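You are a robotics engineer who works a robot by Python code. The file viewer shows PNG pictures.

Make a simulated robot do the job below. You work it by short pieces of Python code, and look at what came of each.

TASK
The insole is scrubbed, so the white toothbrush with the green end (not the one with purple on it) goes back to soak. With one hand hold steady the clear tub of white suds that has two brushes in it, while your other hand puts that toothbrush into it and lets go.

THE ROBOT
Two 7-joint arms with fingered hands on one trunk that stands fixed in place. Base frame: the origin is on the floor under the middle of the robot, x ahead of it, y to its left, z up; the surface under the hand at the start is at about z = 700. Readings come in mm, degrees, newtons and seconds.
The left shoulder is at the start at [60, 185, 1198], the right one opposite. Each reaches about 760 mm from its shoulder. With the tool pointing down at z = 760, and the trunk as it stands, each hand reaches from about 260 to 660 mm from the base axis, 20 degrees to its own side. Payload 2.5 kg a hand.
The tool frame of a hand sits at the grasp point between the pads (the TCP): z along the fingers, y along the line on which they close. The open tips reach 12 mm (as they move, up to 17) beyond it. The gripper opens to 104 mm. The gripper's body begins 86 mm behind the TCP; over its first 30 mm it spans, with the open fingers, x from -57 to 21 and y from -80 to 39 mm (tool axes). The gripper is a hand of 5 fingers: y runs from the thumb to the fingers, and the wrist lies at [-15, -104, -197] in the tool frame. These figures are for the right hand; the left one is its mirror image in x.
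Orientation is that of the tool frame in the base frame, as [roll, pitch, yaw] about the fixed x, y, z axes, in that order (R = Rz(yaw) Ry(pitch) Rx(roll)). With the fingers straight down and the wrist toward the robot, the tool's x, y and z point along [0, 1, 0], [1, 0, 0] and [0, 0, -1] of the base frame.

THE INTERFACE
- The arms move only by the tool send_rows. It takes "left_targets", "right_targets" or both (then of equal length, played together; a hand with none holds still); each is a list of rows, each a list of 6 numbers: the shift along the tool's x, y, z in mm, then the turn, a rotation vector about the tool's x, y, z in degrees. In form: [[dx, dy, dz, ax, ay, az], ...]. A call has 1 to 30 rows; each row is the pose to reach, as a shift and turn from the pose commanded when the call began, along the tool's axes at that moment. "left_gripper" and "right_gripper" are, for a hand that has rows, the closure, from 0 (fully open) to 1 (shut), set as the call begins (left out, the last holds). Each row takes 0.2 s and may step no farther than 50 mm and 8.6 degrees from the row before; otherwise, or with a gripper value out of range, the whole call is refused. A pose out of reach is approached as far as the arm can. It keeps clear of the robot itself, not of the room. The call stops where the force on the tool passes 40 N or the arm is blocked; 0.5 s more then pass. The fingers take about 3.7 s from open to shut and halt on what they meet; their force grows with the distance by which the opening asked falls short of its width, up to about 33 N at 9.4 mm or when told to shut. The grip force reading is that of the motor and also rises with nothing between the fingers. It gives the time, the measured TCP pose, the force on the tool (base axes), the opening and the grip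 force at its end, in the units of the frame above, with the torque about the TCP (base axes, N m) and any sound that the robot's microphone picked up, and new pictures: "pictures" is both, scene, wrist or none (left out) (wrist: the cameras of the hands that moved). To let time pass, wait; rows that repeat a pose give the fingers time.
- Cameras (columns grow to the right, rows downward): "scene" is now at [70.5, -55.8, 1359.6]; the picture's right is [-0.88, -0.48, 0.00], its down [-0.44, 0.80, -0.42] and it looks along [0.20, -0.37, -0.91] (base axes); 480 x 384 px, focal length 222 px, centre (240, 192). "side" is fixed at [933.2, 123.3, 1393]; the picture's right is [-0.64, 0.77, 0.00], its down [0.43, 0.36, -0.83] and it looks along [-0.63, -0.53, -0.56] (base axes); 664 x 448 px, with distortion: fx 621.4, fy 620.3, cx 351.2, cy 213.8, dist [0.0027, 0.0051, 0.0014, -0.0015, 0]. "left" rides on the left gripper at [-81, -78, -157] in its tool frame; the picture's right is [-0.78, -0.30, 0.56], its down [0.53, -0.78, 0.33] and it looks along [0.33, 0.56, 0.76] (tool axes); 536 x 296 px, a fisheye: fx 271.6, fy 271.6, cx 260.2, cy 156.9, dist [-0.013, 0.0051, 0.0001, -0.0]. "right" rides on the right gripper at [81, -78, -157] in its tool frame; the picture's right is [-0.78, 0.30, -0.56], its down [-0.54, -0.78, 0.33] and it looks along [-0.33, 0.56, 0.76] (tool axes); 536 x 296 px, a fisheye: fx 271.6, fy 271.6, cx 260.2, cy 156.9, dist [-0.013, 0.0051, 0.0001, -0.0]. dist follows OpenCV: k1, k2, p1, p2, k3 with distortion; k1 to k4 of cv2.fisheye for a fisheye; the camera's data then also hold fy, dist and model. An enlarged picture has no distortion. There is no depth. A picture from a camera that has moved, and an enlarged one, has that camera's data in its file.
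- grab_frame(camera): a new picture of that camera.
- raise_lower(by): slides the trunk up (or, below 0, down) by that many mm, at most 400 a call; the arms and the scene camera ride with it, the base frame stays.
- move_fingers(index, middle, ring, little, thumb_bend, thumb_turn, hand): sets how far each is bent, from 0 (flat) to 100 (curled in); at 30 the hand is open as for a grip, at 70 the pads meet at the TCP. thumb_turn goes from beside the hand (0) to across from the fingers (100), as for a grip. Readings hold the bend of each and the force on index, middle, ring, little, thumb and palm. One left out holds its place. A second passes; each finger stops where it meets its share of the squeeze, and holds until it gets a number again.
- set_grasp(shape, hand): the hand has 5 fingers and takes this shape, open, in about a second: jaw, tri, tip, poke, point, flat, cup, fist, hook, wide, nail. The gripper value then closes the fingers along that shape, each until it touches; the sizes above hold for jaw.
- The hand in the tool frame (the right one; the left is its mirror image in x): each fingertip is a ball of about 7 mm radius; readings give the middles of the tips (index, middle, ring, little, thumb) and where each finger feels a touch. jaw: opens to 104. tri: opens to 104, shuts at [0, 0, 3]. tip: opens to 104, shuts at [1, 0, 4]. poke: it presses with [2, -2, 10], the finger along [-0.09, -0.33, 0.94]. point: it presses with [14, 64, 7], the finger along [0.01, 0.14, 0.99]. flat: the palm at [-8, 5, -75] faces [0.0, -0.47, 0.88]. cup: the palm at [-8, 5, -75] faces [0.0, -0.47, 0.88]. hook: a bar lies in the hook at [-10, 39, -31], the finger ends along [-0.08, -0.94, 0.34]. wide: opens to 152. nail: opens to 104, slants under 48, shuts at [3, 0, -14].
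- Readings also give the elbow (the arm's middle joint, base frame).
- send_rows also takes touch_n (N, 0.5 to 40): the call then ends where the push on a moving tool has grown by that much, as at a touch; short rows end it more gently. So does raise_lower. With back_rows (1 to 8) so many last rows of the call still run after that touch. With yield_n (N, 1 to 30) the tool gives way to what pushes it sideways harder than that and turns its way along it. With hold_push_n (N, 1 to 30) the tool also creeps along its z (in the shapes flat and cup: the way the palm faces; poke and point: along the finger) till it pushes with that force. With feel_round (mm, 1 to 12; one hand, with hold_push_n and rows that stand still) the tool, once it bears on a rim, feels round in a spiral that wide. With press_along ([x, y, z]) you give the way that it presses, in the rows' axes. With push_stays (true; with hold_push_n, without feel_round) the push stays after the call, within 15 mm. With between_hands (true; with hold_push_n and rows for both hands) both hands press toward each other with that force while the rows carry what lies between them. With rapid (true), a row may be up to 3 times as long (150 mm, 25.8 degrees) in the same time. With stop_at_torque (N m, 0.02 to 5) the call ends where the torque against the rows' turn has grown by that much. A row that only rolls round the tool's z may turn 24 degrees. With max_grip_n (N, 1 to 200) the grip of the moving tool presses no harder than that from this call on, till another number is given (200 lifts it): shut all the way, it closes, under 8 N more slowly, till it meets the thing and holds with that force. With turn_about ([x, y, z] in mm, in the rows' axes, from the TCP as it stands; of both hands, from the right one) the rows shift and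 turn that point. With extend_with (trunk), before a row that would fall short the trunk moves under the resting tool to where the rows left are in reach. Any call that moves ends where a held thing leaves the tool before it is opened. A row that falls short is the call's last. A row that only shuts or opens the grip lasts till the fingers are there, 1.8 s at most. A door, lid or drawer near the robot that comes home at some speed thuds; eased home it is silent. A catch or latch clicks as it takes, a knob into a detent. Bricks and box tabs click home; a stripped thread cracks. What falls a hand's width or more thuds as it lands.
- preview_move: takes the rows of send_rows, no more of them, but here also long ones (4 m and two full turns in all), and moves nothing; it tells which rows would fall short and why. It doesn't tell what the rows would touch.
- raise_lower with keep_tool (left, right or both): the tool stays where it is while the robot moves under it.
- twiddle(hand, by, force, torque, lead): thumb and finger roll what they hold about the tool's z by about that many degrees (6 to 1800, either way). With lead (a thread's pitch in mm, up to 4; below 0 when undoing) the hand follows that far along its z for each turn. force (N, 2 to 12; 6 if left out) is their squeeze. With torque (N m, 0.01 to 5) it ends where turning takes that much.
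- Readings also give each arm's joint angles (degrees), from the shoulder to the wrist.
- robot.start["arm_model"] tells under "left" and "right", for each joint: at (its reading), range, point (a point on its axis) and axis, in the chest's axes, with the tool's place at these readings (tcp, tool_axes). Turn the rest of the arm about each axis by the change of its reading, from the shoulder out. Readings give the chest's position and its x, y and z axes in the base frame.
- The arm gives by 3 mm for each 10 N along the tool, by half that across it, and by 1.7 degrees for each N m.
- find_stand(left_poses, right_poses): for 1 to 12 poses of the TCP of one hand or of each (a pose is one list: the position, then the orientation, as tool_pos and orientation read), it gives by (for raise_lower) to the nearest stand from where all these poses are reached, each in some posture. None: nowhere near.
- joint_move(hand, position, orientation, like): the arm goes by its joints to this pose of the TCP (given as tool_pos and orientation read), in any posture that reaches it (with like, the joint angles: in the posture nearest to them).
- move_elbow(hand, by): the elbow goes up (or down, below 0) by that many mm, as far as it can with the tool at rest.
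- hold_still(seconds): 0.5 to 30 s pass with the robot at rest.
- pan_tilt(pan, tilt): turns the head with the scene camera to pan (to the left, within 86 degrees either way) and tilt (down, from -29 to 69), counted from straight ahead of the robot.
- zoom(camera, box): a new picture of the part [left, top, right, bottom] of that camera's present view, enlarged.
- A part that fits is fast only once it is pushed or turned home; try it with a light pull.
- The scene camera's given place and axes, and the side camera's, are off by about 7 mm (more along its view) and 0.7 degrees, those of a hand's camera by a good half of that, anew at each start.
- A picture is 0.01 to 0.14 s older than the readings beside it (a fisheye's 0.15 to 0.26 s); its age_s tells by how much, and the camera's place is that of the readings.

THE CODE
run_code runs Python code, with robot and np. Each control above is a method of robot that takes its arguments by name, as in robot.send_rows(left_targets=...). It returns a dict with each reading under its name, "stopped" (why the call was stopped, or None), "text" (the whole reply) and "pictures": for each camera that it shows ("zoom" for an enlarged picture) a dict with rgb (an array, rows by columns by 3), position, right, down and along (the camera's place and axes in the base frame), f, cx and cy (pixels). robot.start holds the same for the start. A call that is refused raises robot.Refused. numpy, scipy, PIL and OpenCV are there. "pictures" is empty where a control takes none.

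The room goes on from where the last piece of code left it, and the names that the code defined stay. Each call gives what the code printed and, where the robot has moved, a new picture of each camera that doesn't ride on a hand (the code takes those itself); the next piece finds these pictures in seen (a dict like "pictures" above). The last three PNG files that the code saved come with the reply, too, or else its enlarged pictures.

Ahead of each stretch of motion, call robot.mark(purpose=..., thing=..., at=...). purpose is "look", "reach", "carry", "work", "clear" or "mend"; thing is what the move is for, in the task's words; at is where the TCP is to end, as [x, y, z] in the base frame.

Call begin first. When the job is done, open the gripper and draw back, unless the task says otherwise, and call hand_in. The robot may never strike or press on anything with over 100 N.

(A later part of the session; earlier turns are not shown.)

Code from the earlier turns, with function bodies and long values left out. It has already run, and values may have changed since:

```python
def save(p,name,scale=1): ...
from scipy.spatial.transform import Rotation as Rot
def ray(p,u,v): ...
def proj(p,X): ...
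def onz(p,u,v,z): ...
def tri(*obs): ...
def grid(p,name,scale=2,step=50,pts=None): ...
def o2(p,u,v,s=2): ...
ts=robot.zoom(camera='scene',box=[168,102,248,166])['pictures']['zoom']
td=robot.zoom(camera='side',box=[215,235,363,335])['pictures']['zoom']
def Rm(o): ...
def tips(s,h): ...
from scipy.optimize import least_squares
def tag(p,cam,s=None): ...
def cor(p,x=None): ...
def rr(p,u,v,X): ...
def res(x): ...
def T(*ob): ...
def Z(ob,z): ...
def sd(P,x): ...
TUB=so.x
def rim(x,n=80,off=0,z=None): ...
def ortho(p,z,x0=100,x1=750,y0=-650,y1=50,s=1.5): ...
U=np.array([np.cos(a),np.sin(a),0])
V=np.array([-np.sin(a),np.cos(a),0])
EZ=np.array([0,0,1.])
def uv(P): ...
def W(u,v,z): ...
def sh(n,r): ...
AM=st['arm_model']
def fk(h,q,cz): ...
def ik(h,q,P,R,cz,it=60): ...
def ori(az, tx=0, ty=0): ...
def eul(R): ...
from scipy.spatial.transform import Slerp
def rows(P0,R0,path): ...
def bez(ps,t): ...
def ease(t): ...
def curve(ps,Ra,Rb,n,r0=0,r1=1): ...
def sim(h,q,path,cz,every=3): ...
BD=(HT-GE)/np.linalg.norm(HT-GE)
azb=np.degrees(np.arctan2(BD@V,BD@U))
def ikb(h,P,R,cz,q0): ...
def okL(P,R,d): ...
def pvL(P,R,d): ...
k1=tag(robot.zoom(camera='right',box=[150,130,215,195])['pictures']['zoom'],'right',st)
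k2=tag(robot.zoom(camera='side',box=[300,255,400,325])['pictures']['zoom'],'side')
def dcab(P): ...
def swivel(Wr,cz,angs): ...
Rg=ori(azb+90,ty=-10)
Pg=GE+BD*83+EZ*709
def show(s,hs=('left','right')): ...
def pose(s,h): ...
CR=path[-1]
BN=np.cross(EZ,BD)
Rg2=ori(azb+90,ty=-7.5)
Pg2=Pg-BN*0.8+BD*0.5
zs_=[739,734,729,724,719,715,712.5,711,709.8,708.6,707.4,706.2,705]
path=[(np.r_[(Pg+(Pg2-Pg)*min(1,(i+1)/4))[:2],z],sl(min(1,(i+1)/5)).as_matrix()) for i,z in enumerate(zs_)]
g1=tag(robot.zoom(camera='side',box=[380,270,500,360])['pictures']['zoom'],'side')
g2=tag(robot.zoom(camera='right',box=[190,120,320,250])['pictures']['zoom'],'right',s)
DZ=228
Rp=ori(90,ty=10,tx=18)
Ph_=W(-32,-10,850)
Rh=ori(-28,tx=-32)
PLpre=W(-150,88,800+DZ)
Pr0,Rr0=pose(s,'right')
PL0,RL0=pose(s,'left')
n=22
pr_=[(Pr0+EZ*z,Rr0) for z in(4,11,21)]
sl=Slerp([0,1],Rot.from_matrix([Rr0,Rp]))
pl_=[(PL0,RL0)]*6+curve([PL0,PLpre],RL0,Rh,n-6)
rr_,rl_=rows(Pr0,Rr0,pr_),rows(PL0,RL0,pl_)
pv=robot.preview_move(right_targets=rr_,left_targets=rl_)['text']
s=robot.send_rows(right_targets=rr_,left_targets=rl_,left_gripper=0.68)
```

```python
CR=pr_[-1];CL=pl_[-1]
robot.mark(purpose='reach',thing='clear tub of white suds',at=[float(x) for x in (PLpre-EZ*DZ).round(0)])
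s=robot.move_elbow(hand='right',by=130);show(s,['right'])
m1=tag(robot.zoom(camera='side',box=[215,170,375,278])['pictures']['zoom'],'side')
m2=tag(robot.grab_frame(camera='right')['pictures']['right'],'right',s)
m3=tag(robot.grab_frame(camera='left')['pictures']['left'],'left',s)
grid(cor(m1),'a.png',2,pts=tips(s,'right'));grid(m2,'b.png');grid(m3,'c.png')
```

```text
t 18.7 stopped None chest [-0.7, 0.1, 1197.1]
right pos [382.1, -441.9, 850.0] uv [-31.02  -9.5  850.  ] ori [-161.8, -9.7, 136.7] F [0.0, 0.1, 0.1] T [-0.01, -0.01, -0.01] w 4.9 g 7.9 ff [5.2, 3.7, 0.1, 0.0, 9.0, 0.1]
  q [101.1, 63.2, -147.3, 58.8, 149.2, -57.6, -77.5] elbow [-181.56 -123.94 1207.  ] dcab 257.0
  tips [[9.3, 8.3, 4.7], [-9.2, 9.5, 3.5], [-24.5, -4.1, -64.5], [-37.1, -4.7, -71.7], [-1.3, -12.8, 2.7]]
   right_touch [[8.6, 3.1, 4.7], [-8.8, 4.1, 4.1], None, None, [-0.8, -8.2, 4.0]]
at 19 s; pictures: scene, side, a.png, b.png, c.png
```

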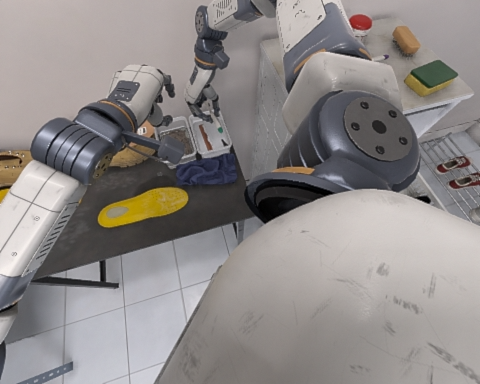

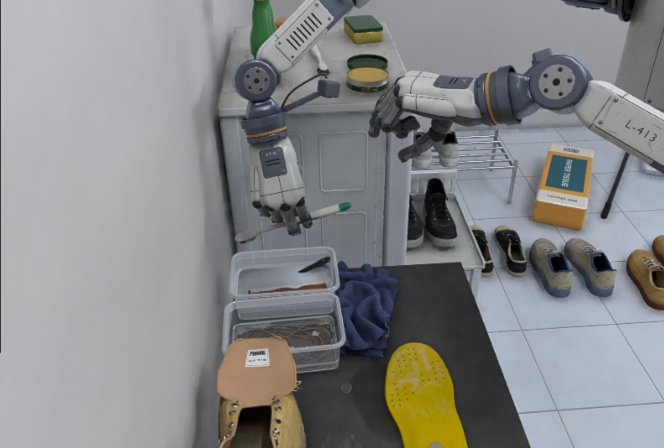

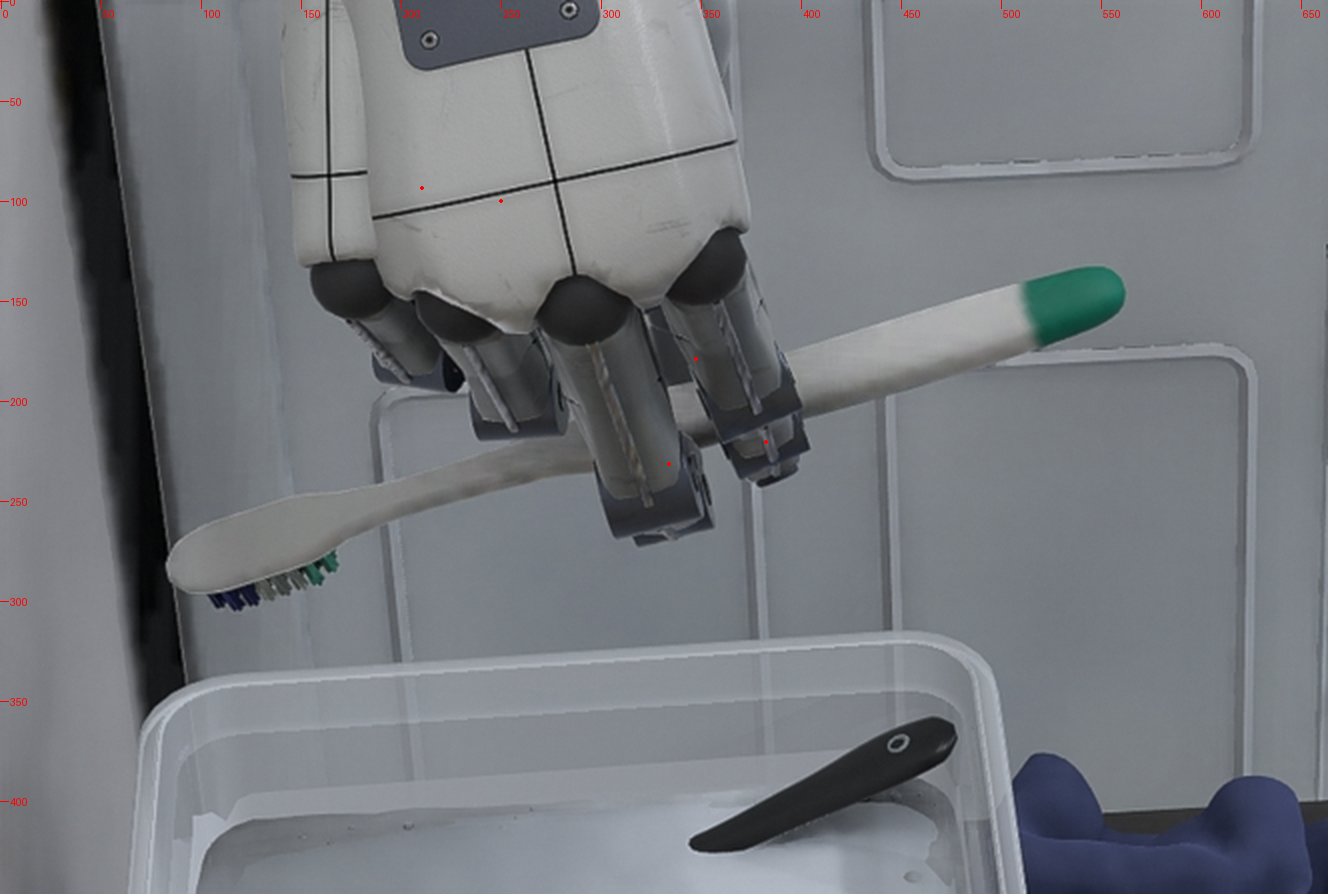

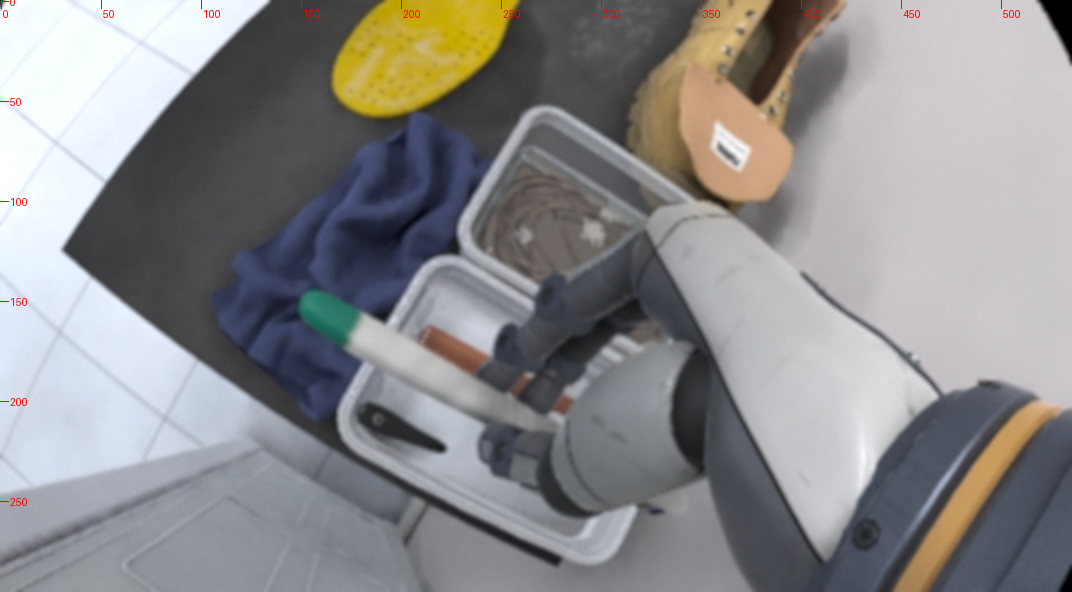

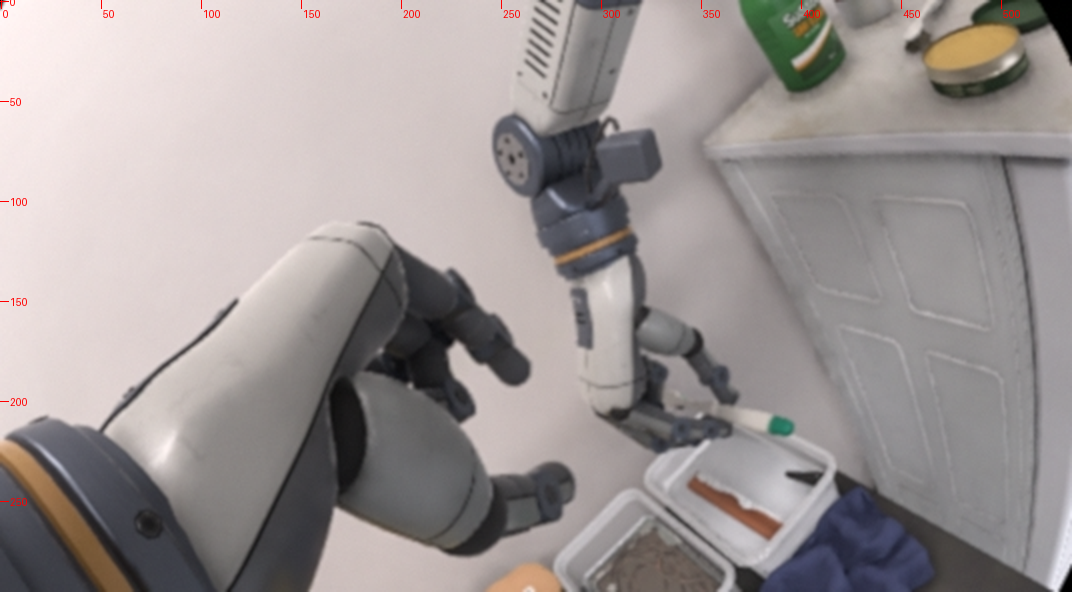

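```python
m4=tag(robot.zoom(camera='left',box=[310,165,425,280])['pictures']['zoom'],'left',s)
m5=tag(robot.zoom(camera='right',box=[140,110,350,290])['pictures']['zoom'],'right',s)
sH=s
s=robot.raise_lower(by=-130,keep_tool='right');show(s)
print(uv(s['right_elbow']))
if s['stopped'] is None and s['right_elbow'][2]>1115:
    s=robot.raise_lower(by=-(DZ-130),keep_tool='right');show(s)
grid(m4,'a.png');grid(m5,'b.png')
```

```text
t 21.3 stopped None chest [0.2, -0.0, 1067.6]
left pos [364.3, -287.0, 899.3] uv [-150.93   90.17  899.3 ] ori [147.9, 0.1, 18.3] F [-0.1, -0.2, -0.2] T [-0.01, 0.03, 0.01] w 30.4 g 0.1 ff [0.0, 0.1, 0.0, 0.0, 0.0, 0.0]
  q [62.7, -2.4, -76.4, 94.9, 35.9, -40.6, 28.2] elbow [-501.84  362.87  948.5 ] dcab 605.0
  tips [[-0.1, 22.8, 4.3], [8.8, -3.5, -47.6], [25.1, -7.0, -54.7], [36.8, -8.6, -61.8], [0.4, -23.4, 2.6]]
right pos [382.2, -441.7, 850.5] uv [-31.09  -9.28 850.5 ] ori [-161.8, -9.8, 136.7] F [-0.5, 0.1, 0.6] T [-0.02, -0.02, 0.02] w 4.9 g 7.9 ff [5.2, 3.7, 0.1, 0.0, 8.9, 0.0]
  q [128.1, 71.0, -145.9, 67.6, 130.2, -76.1, -61.4] elbow [-205.63 -168.95 1115.5 ] dcab 159.0
  tips [[9.3, 8.3, 4.7], [-9.2, 9.5, 3.5], [-24.5, -4.1, -64.5], [-37.1, -4.7, -71.7], [-1.3, -12.8, 2.7]]
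   right_touch [[8.5, 2.0, 4.4], [-8.5, 3.3, 3.7], None, None, [0.0, -8.0, 5.0]]
[-205.63 -168.95 1115.5 ]
t 23.3 stopped None chest [-0.3, 0.3, 971.5]
left pos [362.1, -288.4, 801.9] uv [-151.55   87.64  801.9 ] ori [147.9, 0.1, 18.3] F [0.8, 0.4, -0.3] T [0.02, 0.02, -0.03] w 30.4 g 0.1 ff [0.0, 0.1, 0.0, 0.0, 0.0, 0.0]
  q [62.6, -2.5, -76.4, 94.9, 35.7, -40.6, 28.2] elbow [-503.96  362.63  852.2 ] dcab 605.0
  tips [[-0.1, 22.8, 4.3], [8.8, -3.5, -47.6], [25.1, -7.0, -54.7], [36.8, -8.6, -61.8], [0.4, -23.4, 2.6]]
right pos [382.2, -443.2, 851.4] uv [-30.05 -10.37 851.4 ] ori [-161.8, -9.7, 136.7] F [-1.0, 0.4, 0.1] T [0.0, -0.01, -0.02] w 4.8 g 7.4 ff [4.7, 3.9, 0.1, 0.1, 8.5, 0.0]
  q [140.5, 67.7, -144.3, 63.4, 129.0, -90.7, -57.0] elbow [-211.06 -168.19 1044.6 ] dcab 89.0
  tips [[10.0, 7.3, 5.4], [-9.2, 9.5, 3.5], [-24.5, -4.1, -64.5], [-37.1, -4.7, -71.7], [0.8, -12.5, 3.3]]
   right_touch [[9.3, 3.2, 4.9], [-9.2, 4.0, 4.1], None, None, [-0.4, -7.6, 4.4]]
at 23 s; pictures: scene, side, a.png, b.png
```

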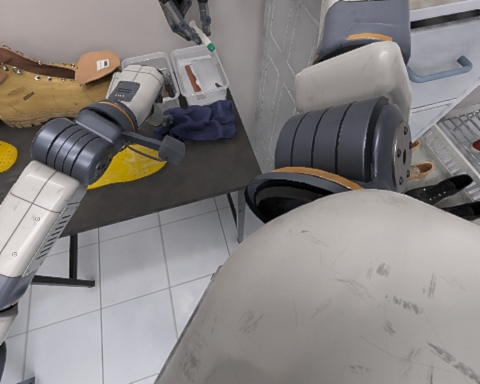

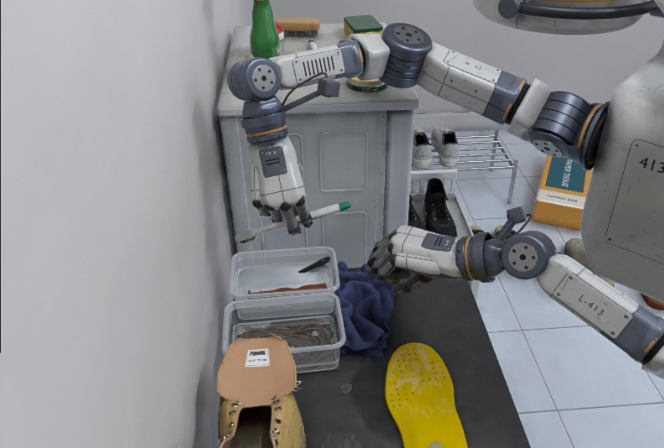

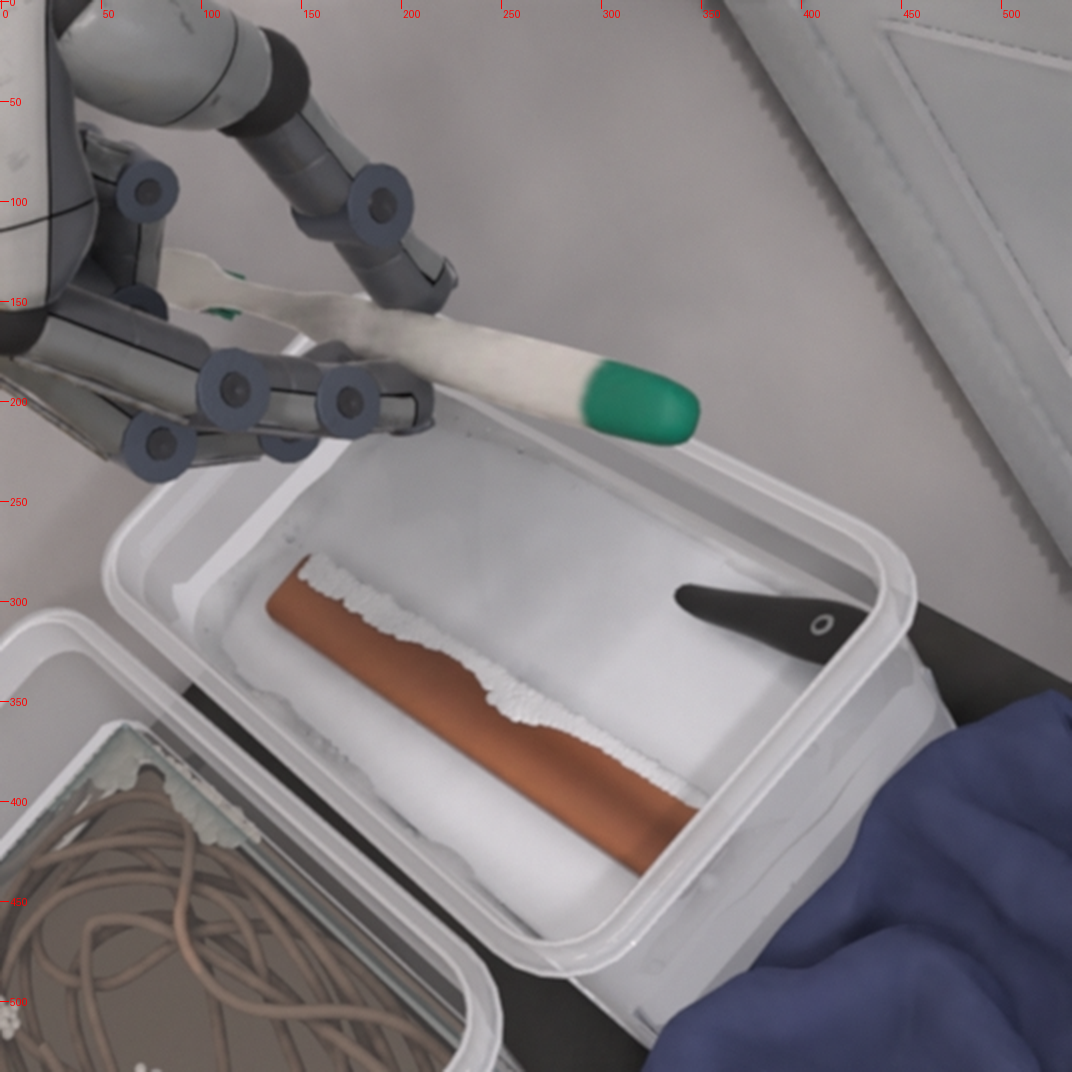

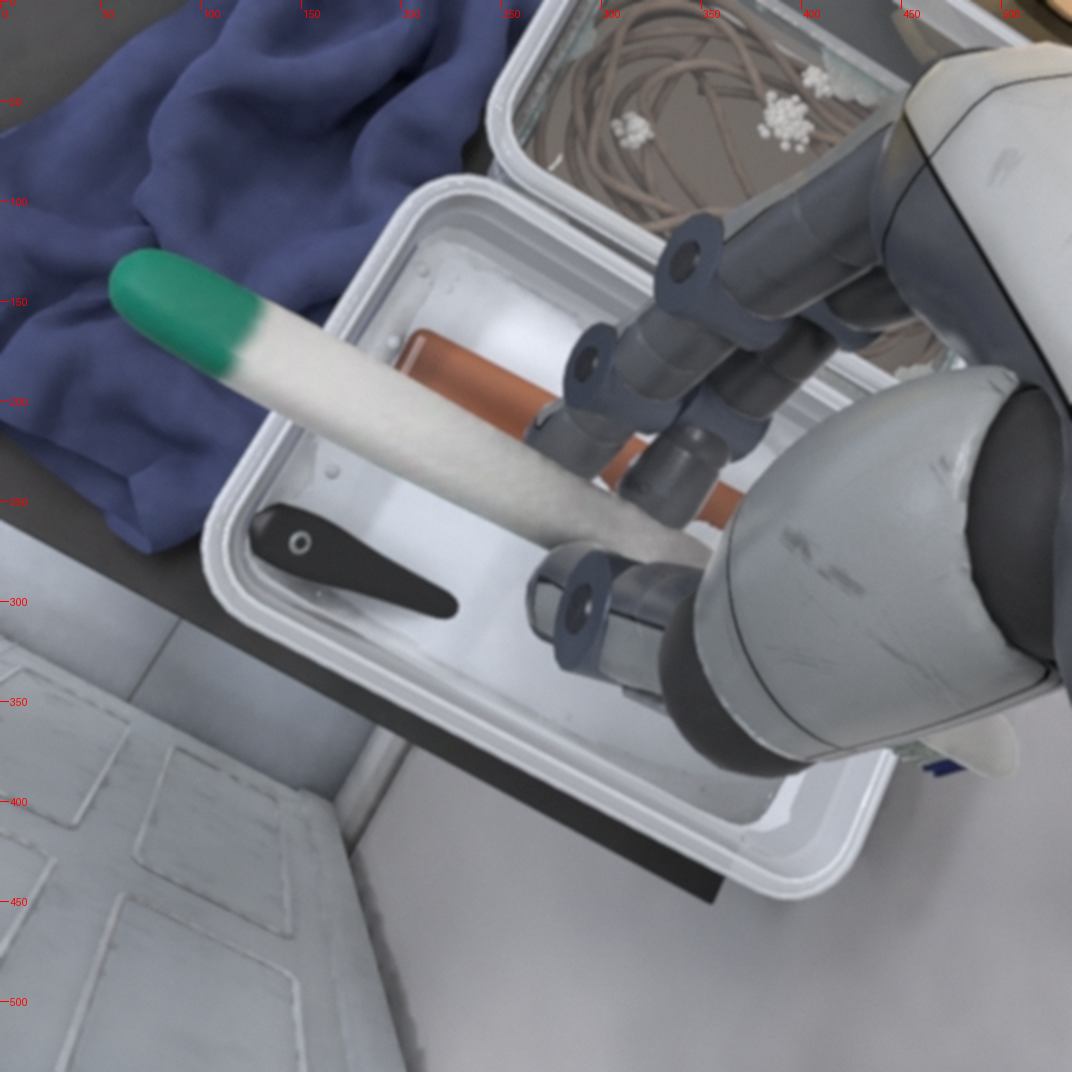

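```python
cz=s['chest position'][2]
def ikq3(P,R,q0,q3):
    rg=np.array(AM['right']['range'])
    def f(q):
        p,Rc,_,_=fk('right',q,cz); return np.r_[P-p,300*Rot.from_matrix(R@Rc.T).as_rotvec(),3*(q[2]-q3)]
    r=least_squares(f,np.clip(q0,rg[:,0]+.1,rg[:,1]-.1),bounds=rg.T); return r.x,np.linalg.norm(r.fun[:6])
q0=np.array(s['right_joint angles']);p,Rc,pts,axs=fk('right',q0,cz);print(uv(p),uv(pts[3]),uv(pts[5]),axs[3])
Pr0,Rr0=pose(s,'right')
for ty,tx in[(10,18),(10,26),(13,26),(13,32)]:
    R=ori(90,ty=ty,tx=tx);P=W(-31,-10,754)
    print(ty,tx);sim('right',q0,curve([Pr0,P],Rr0,R,10),cz,every=10)
    for q3 in(-146,-138,-125):
        q,e=ikq3(P,R,q0,q3);pts=fk('right',q,cz)[2];print('   ',q.round(0),round(e,1),uv(pts[3]).round(0),dcab(pts[3]).round(0))
sh('green border',T(o2(m1,1028,312),o2(m4,590,392),o2(m5,252,335)))
sh('green end',T(o2(m1,1125,290),o2(m4,692,415),o2(m5,113,270)))
sh('head tip',T(o2(m1,167,565),o2(m5,1015,760)))
sh('ring',T(o2(m1,898,743),o2(m4,822,625),o2(m5,300,542)))
n1=tag(robot.grab_frame(camera='left')['pictures']['left'],'left',s)
n2=tag(robot.zoom(camera='scene',box=[130,0,270,130])['pictures']['zoom'],'scene')
n3=tag(robot.zoom(camera='side',box=[280,0,520,162])['pictures']['zoom'],'side')
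grid(cor(n1),'a.png',pts=rim(TUB));grid(cor(n2),'b.png',pts=np.vstack([rim(TUB),tips(s,'left'),tips(s,'right')]));grid(cor(n3),'c.png',1.5,pts=[s['right_elbow']])
```

```text
[-31.3   -9.5  851.49] [-210.61 -165.31 1048.61] [  21.2   -47.03 1065.65] [0.03 0.31 0.95]
10 18
9 [ 128.   71. -146.   67.  131.  -76.  -61.] e0.0 tcp [-31. -10. 754.] el [-204. -168. 1019.] wr [ 22. -48. 968.] cam [-81. -36. 939.]
    [ 128.   71. -146.   67.  130.  -76.  -61.] 0.0 [-204. -168. 1019.] 64.0
    [ 124.   73. -138.   67.  127.  -78.  -60.] 0.0 [-204. -171. 1010.] 54.0
    [ 115.   75. -125.   67.  122.  -81.  -58.] 0.0 [-204. -175.  998.] 41.0
10 26
9 [ 126.   66. -147.   67.  128.  -78.  -58.] e0.0 tcp [-31. -10. 754.] el [-197. -146. 1030.] wr [ 22. -17. 971.] cam [-80. -11. 941.]
    [ 126.   66. -146.   67.  127.  -78.  -58.] 0.0 [-197. -147. 1029.] 81.0
    [ 122.   68. -138.   67.  123.  -80.  -56.] 0.0 [-196. -152. 1018.] 70.0
    [ 114.   70. -125.   67.  117.  -83.  -54.] 0.0 [-196. -156. 1004.] 55.0
13 26
9 [ 123.   63. -146.   62.  132.  -80.  -61.] e0.0 tcp [-31. -10. 754.] el [-192. -134. 1028.] wr [ 34. -17. 968.] cam [-70. -11. 943.]
    [ 122.   63. -146.   62.  132.  -80.  -61.] 0.0 [-192. -134. 1028.] 88.0
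    [ 119.   65. -138.   62.  127.  -83.  -59.] 0.0 [-191. -139. 1018.] 77.0
    [ 112.   68. -125.   62.  121.  -86.  -57.] 0.0 [-191. -145. 1004.] 62.0
13 32
9 [ 121.   59. -147.   61.  130.  -82.  -59.] e0.0 tcp [-31. -10. 754.] el [-187. -117. 1033.] wr [ 34.   6. 968.] cam [-71.   7. 942.]
    [ 121.   60. -146.   61.  130.  -82.  -59.] 0.0 [-187. -117. 1032.] 101.0
    [ 117.   62. -138.   61.  125.  -84.  -57.] 0.0 [-187. -123. 1022.] 90.0
    [ 110.   64. -125.   61.  117.  -88.  -55.] 0.0 [-186. -129. 1007.] 75.0
green border [ 334.2  -404.41  860.79] [-91.55 -15.5  860.79] [1.0, 1.2, 1.0]
green end [ 318.52 -392.87  863.04] [-110.86  -17.99  863.04] [0.6, 0.6, 0.2]
head tip [ 457.23 -513.68  821.3 ] [ 72.89  -9.46 821.3 ] [0.8, 0.8]
ring [ 337.51 -438.34  742.02] [-65.71 -37.74 742.02] [1.1, 1.6, 1.0]
at 23 s; pictures: a.png, b.png, c.png
```

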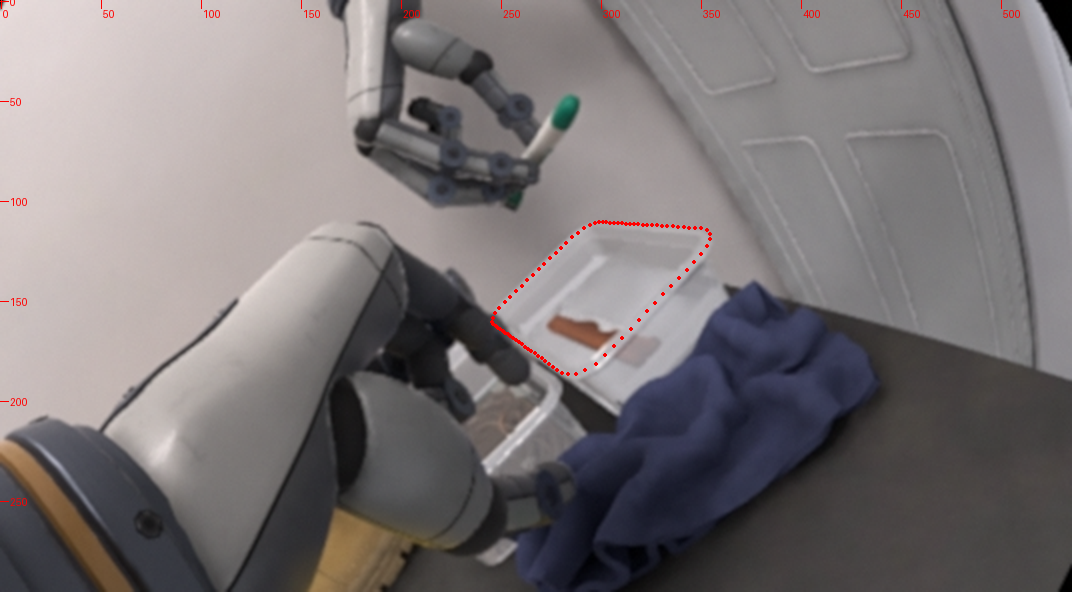

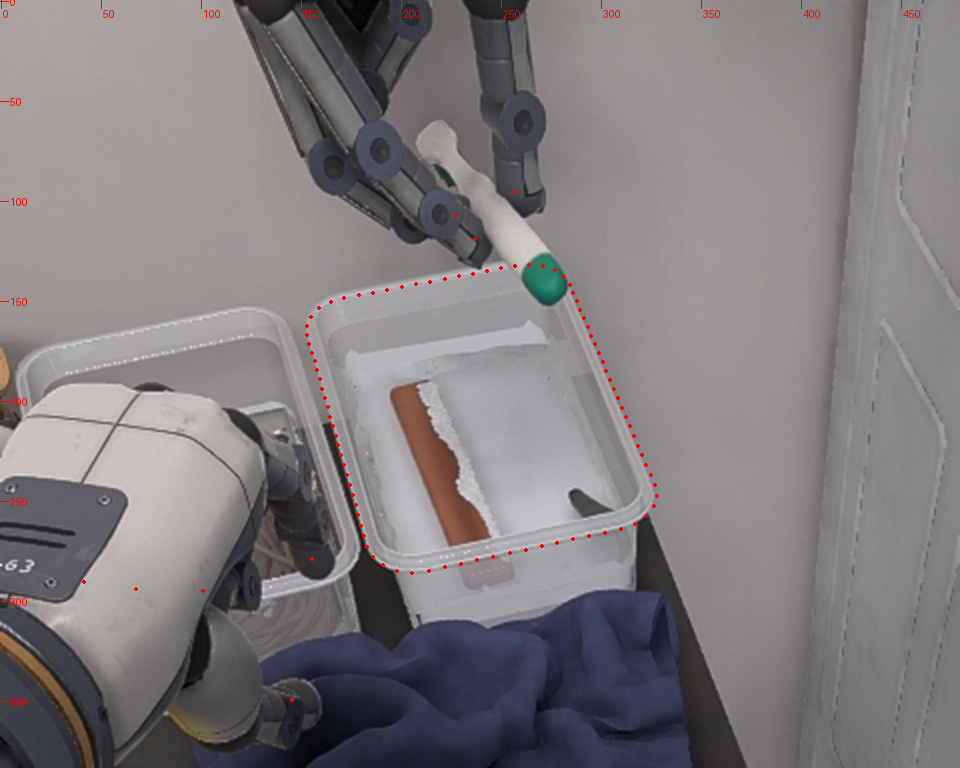

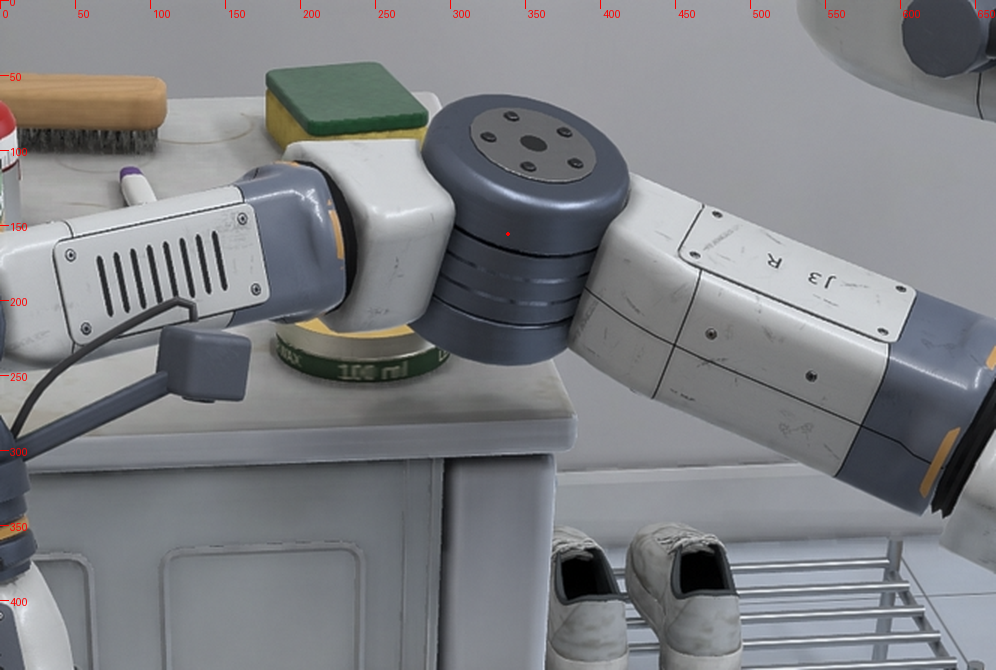

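```python
E2=[o2(ts,*q) for q in [(60,200),(170,174),(222,205),(290,420),(342,600),(305,650),(100,706)]]
E2+=[o2(td,*q) for q in [(86,680),(160,590),(600,556),(1020,522),(1100,560),(1140,740)]]
E2+=[o2(k1,*q) for q in [(500,100),(600,335),(770,428),(1000,382)]]+[o2(m4,*q) for q in [(60,607),(300,790),(485,965),(502,1040)]]+[o2(m5,*q) for q in [(487,120),(520,40)]]+[o2(m2,*q) for q in[(545,105),(620,148)]]
so2=least_squares(lambda x:[sd(Z(e,x[6]),x) for e in E2],[495,-370,-45,173,117,20,765]);TUB2=so2.x;print(TUB2,uv(np.r_[TUB2[:2],0]),so2.fun)
# inner top edge of the suds tub
E3=[o2(k1,*q) for q in[(724,610),(770,525),(900,475),(760,760),(830,950)]]+[o2(m4,*q) for q in[(545,940),(600,920),(700,810),(880,590),(400,850),(300,757)]]+[o2(k2,*q) for q in[(495,360),(460,408),(300,433),(470,170)]]
f=lambda x:[sd(Z(e,x[0]),TUB)+x[1] for e in E3]
r=least_squares(f,[758,7]);print('inner',r.x,r.fun)
print('bottom',[uv(Z(o2(td,*q),699)) for q in[(218,735),(1062,680),(640,728)]])
n4=tag(robot.zoom(camera='left',box=[185,120,345,280])['pictures']['zoom'],'left',s)
n5=tag(robot.zoom(camera='side',box=[320,210,460,310])['pictures']['zoom'],'side')
grid(cor(n4),'a.png',pts=np.vstack([rim(TUB,off=-r.x[1],z=r.x[0]),rim(TUB2),tips(s,'left')]));grid(cor(n5),'b.png',pts=tips(s,'left'))
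```

```text
[ 497.29 -371.1   -42.56  173.75  117.96   19.39  755.29] [  3.31 121.28   0.  ] [-0.03  0.73 -0.81 -0.65  0.1   1.61  1.14 -0.37  2.63  0.15 -0.02 -0.51 -0.26 -0.66 -0.56  0.17  0.37 -1.99  0.29 -0.56  1.47 -1.31 -0.95  0.13
 -0.1 ]
inner [758.25   4.11] [-1.28 -1.46 -1.   -1.24 -1.54  1.43  1.11  1.41  0.55  2.67  1.84 -0.37 -0.12 -1.29 -0.72]
bottom [array([ 76.38,  38.97, 699.  ]), array([-75.65,  41.59, 699.  ]), array([  0.9,  45.6, 699. ])]
at 23 s; pictures: a.png, b.png
```

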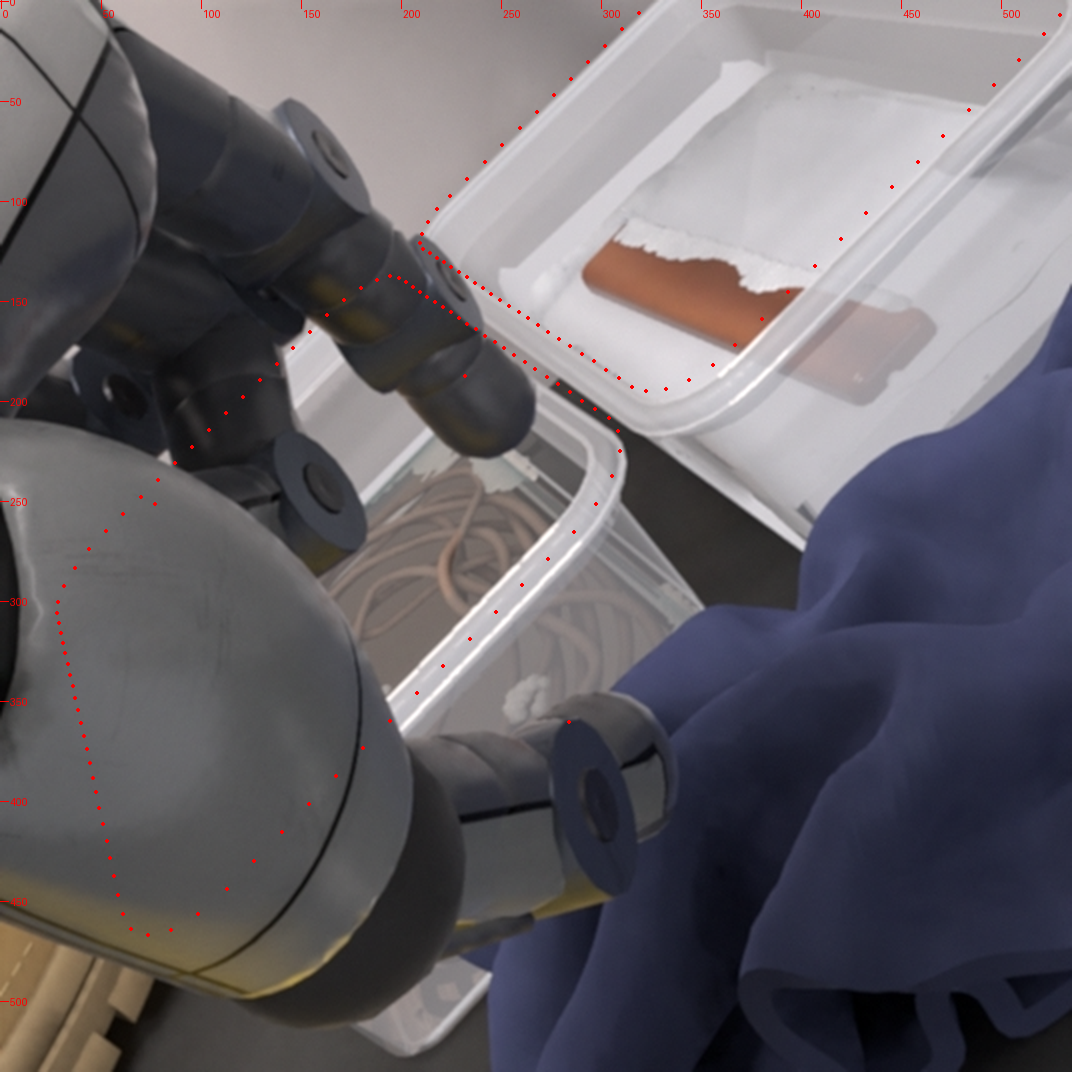

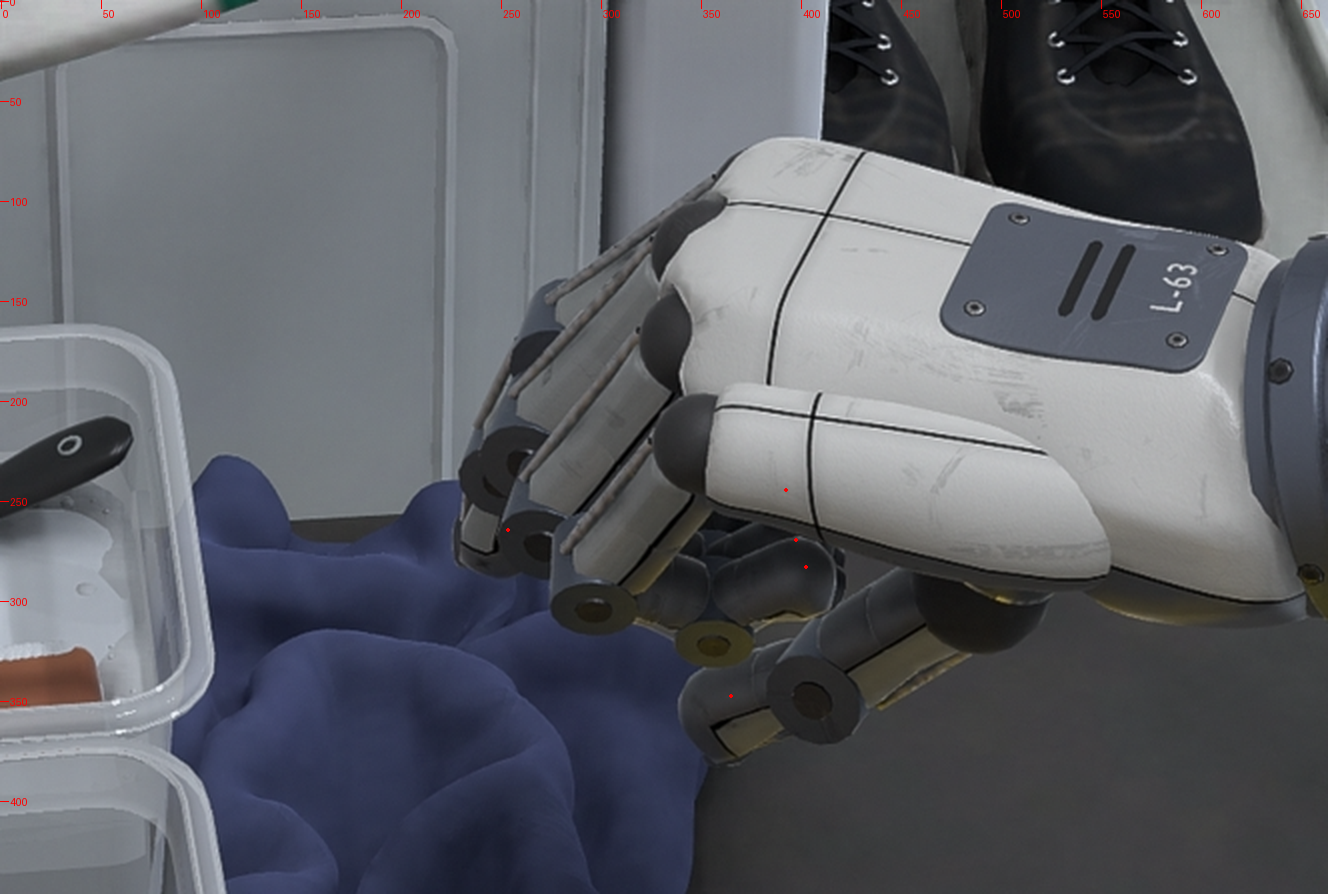

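```python
TLn=tips(s,'left')
print(uv(TLn[0]),uv(T(o2(n4,477,398),o2(n5,497,535),o2(n2,318,562))[0]),uv(TLn[4]),uv(T(o2(n4,607,760),o2(n5,725,708),o2(n2,298,703))[0]))
az=-27;Rh=ori(az,tx=-33)
rad=14.8;Cp=W(-66.5-rad*np.cos(np.radians(az)),38.6-rad*np.sin(np.radians(az)),750)
Pf=Cp-Rh@[0,0,3.5]-U*1.0+V*0.5
PL0,RL0=pose(s,'left')
p1=curve([PL0,Pf+EZ*48,Pf+EZ*16],RL0,Rh,9)
p2=[(Pf+EZ*z,Rh) for z in(12,8,4,1.5,0)]
pv=robot.preview_move(left_targets=rows(PL0,RL0,p1+p2))['text'];print(pv,Pf,uv(Pf))
assert 'every row' in pv
robot.mark(purpose='reach',thing='clear tub of white suds',at=[float(x) for x in Pf.round(0)])
s=robot.send_rows(left_targets=rows(PL0,RL0,p1))
if s['stopped'] is None and np.linalg.norm(np.array(s['left_tool_pos'])-p1[-1][0])<4.5:
    s=robot.send_rows(left_targets=rows(*p1[-1],p2),touch_n=2.0)
show(s);print(uv(tips(s,'left')))
def look(s):
    a=tag(robot.zoom(camera='left',box=[215,140,345,280])['pictures']['zoom'],'left',s)
    b=tag(robot.zoom(camera='side',box=[280,235,410,325])['pictures']['zoom'],'side')
    c=tag(robot.zoom(camera='right',box=[170,80,280,180])['pictures']['zoom'],'right',s)
    for p,n in((a,'a'),(b,'b'),(c,'c')): grid(cor(p),n+'.png',2,pts=tips(s,'left')[[0,4]])
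    return a,b,c
la,lb,lc=look(s)
```

```text
[-132.52   77.43  810.37] [-131.23   76.59  807.28] [-167.66   96.62  787.26] [-167.31   95.67  782.58]
every row is in reach
left fingertips at the last pose, as now bent (base frame): [[392.0, -385.0, 760.0], [384.0, -335.0, 788.0], [397.0, -323.0, 793.0], [407.0, -315.0, 799.0], [379.0, -348.0, 735.0]] [ 383.8  -365.8   752.94] [-82.39  46.68 752.94]
t 26.9 stopped None chest [0.1, -0.4, 970.0]
left pos [385.6, -363.8, 751.8] uv [-82.46  49.37 751.8 ] ori [147.0, 0.0, 19.1] F [0.6, 0.3, 0.5] T [-0.01, -0.02, 0.01] w 30.4 g 0.1 ff [0.1, 0.1, 0.0, 0.0, 0.1, 0.1]
  q [66.5, -18.5, -88.2, 65.6, 33.2, -23.0, 35.1] elbow [-461.65  300.57  870.6 ] dcab 532.0
  tips [[-0.1, 22.8, 4.3], [8.8, -3.5, -47.6], [25.1, -7.0, -54.7], [36.8, -8.6, -61.8], [0.4, -23.4, 2.6]]
right pos [381.0, -441.8, 848.8] uv [-31.89 -10.18 848.8 ] ori [-161.8, -9.8, 136.7] F [0.1, -0.6, -0.6] T [0.0, -0.03, -0.01] w 4.6 g 8.4 ff [5.7, 3.3, 0.0, 0.1, 9.0, 0.0]
  q [140.5, 67.7, -144.3, 63.4, 129.0, -90.7, -57.0] elbow [-211.03 -163.74 1044.8 ] dcab 90.0
  tips [[9.2, 8.2, 5.4], [-9.2, 9.5, 3.5], [-24.5, -4.1, -64.5], [-37.1, -4.7, -71.7], [0.8, -12.5, 3.3]]
   right_touch [[8.9, 2.5, 4.9], [-9.8, 4.1, 3.5], None, None, [-0.3, -7.7, 4.2]]
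   left joints allow a turn about the tool's z of [10.0, 0.0]
[[ -63.42   39.48  760.61]
 [-104.11   70.39  789.81]
 [-102.72   88.    793.86]
 [-102.    100.78  798.95]
 [ -98.48   58.05  736.87]]
at 27 s; pictures: scene, side, a.png, b.png, c.png
```

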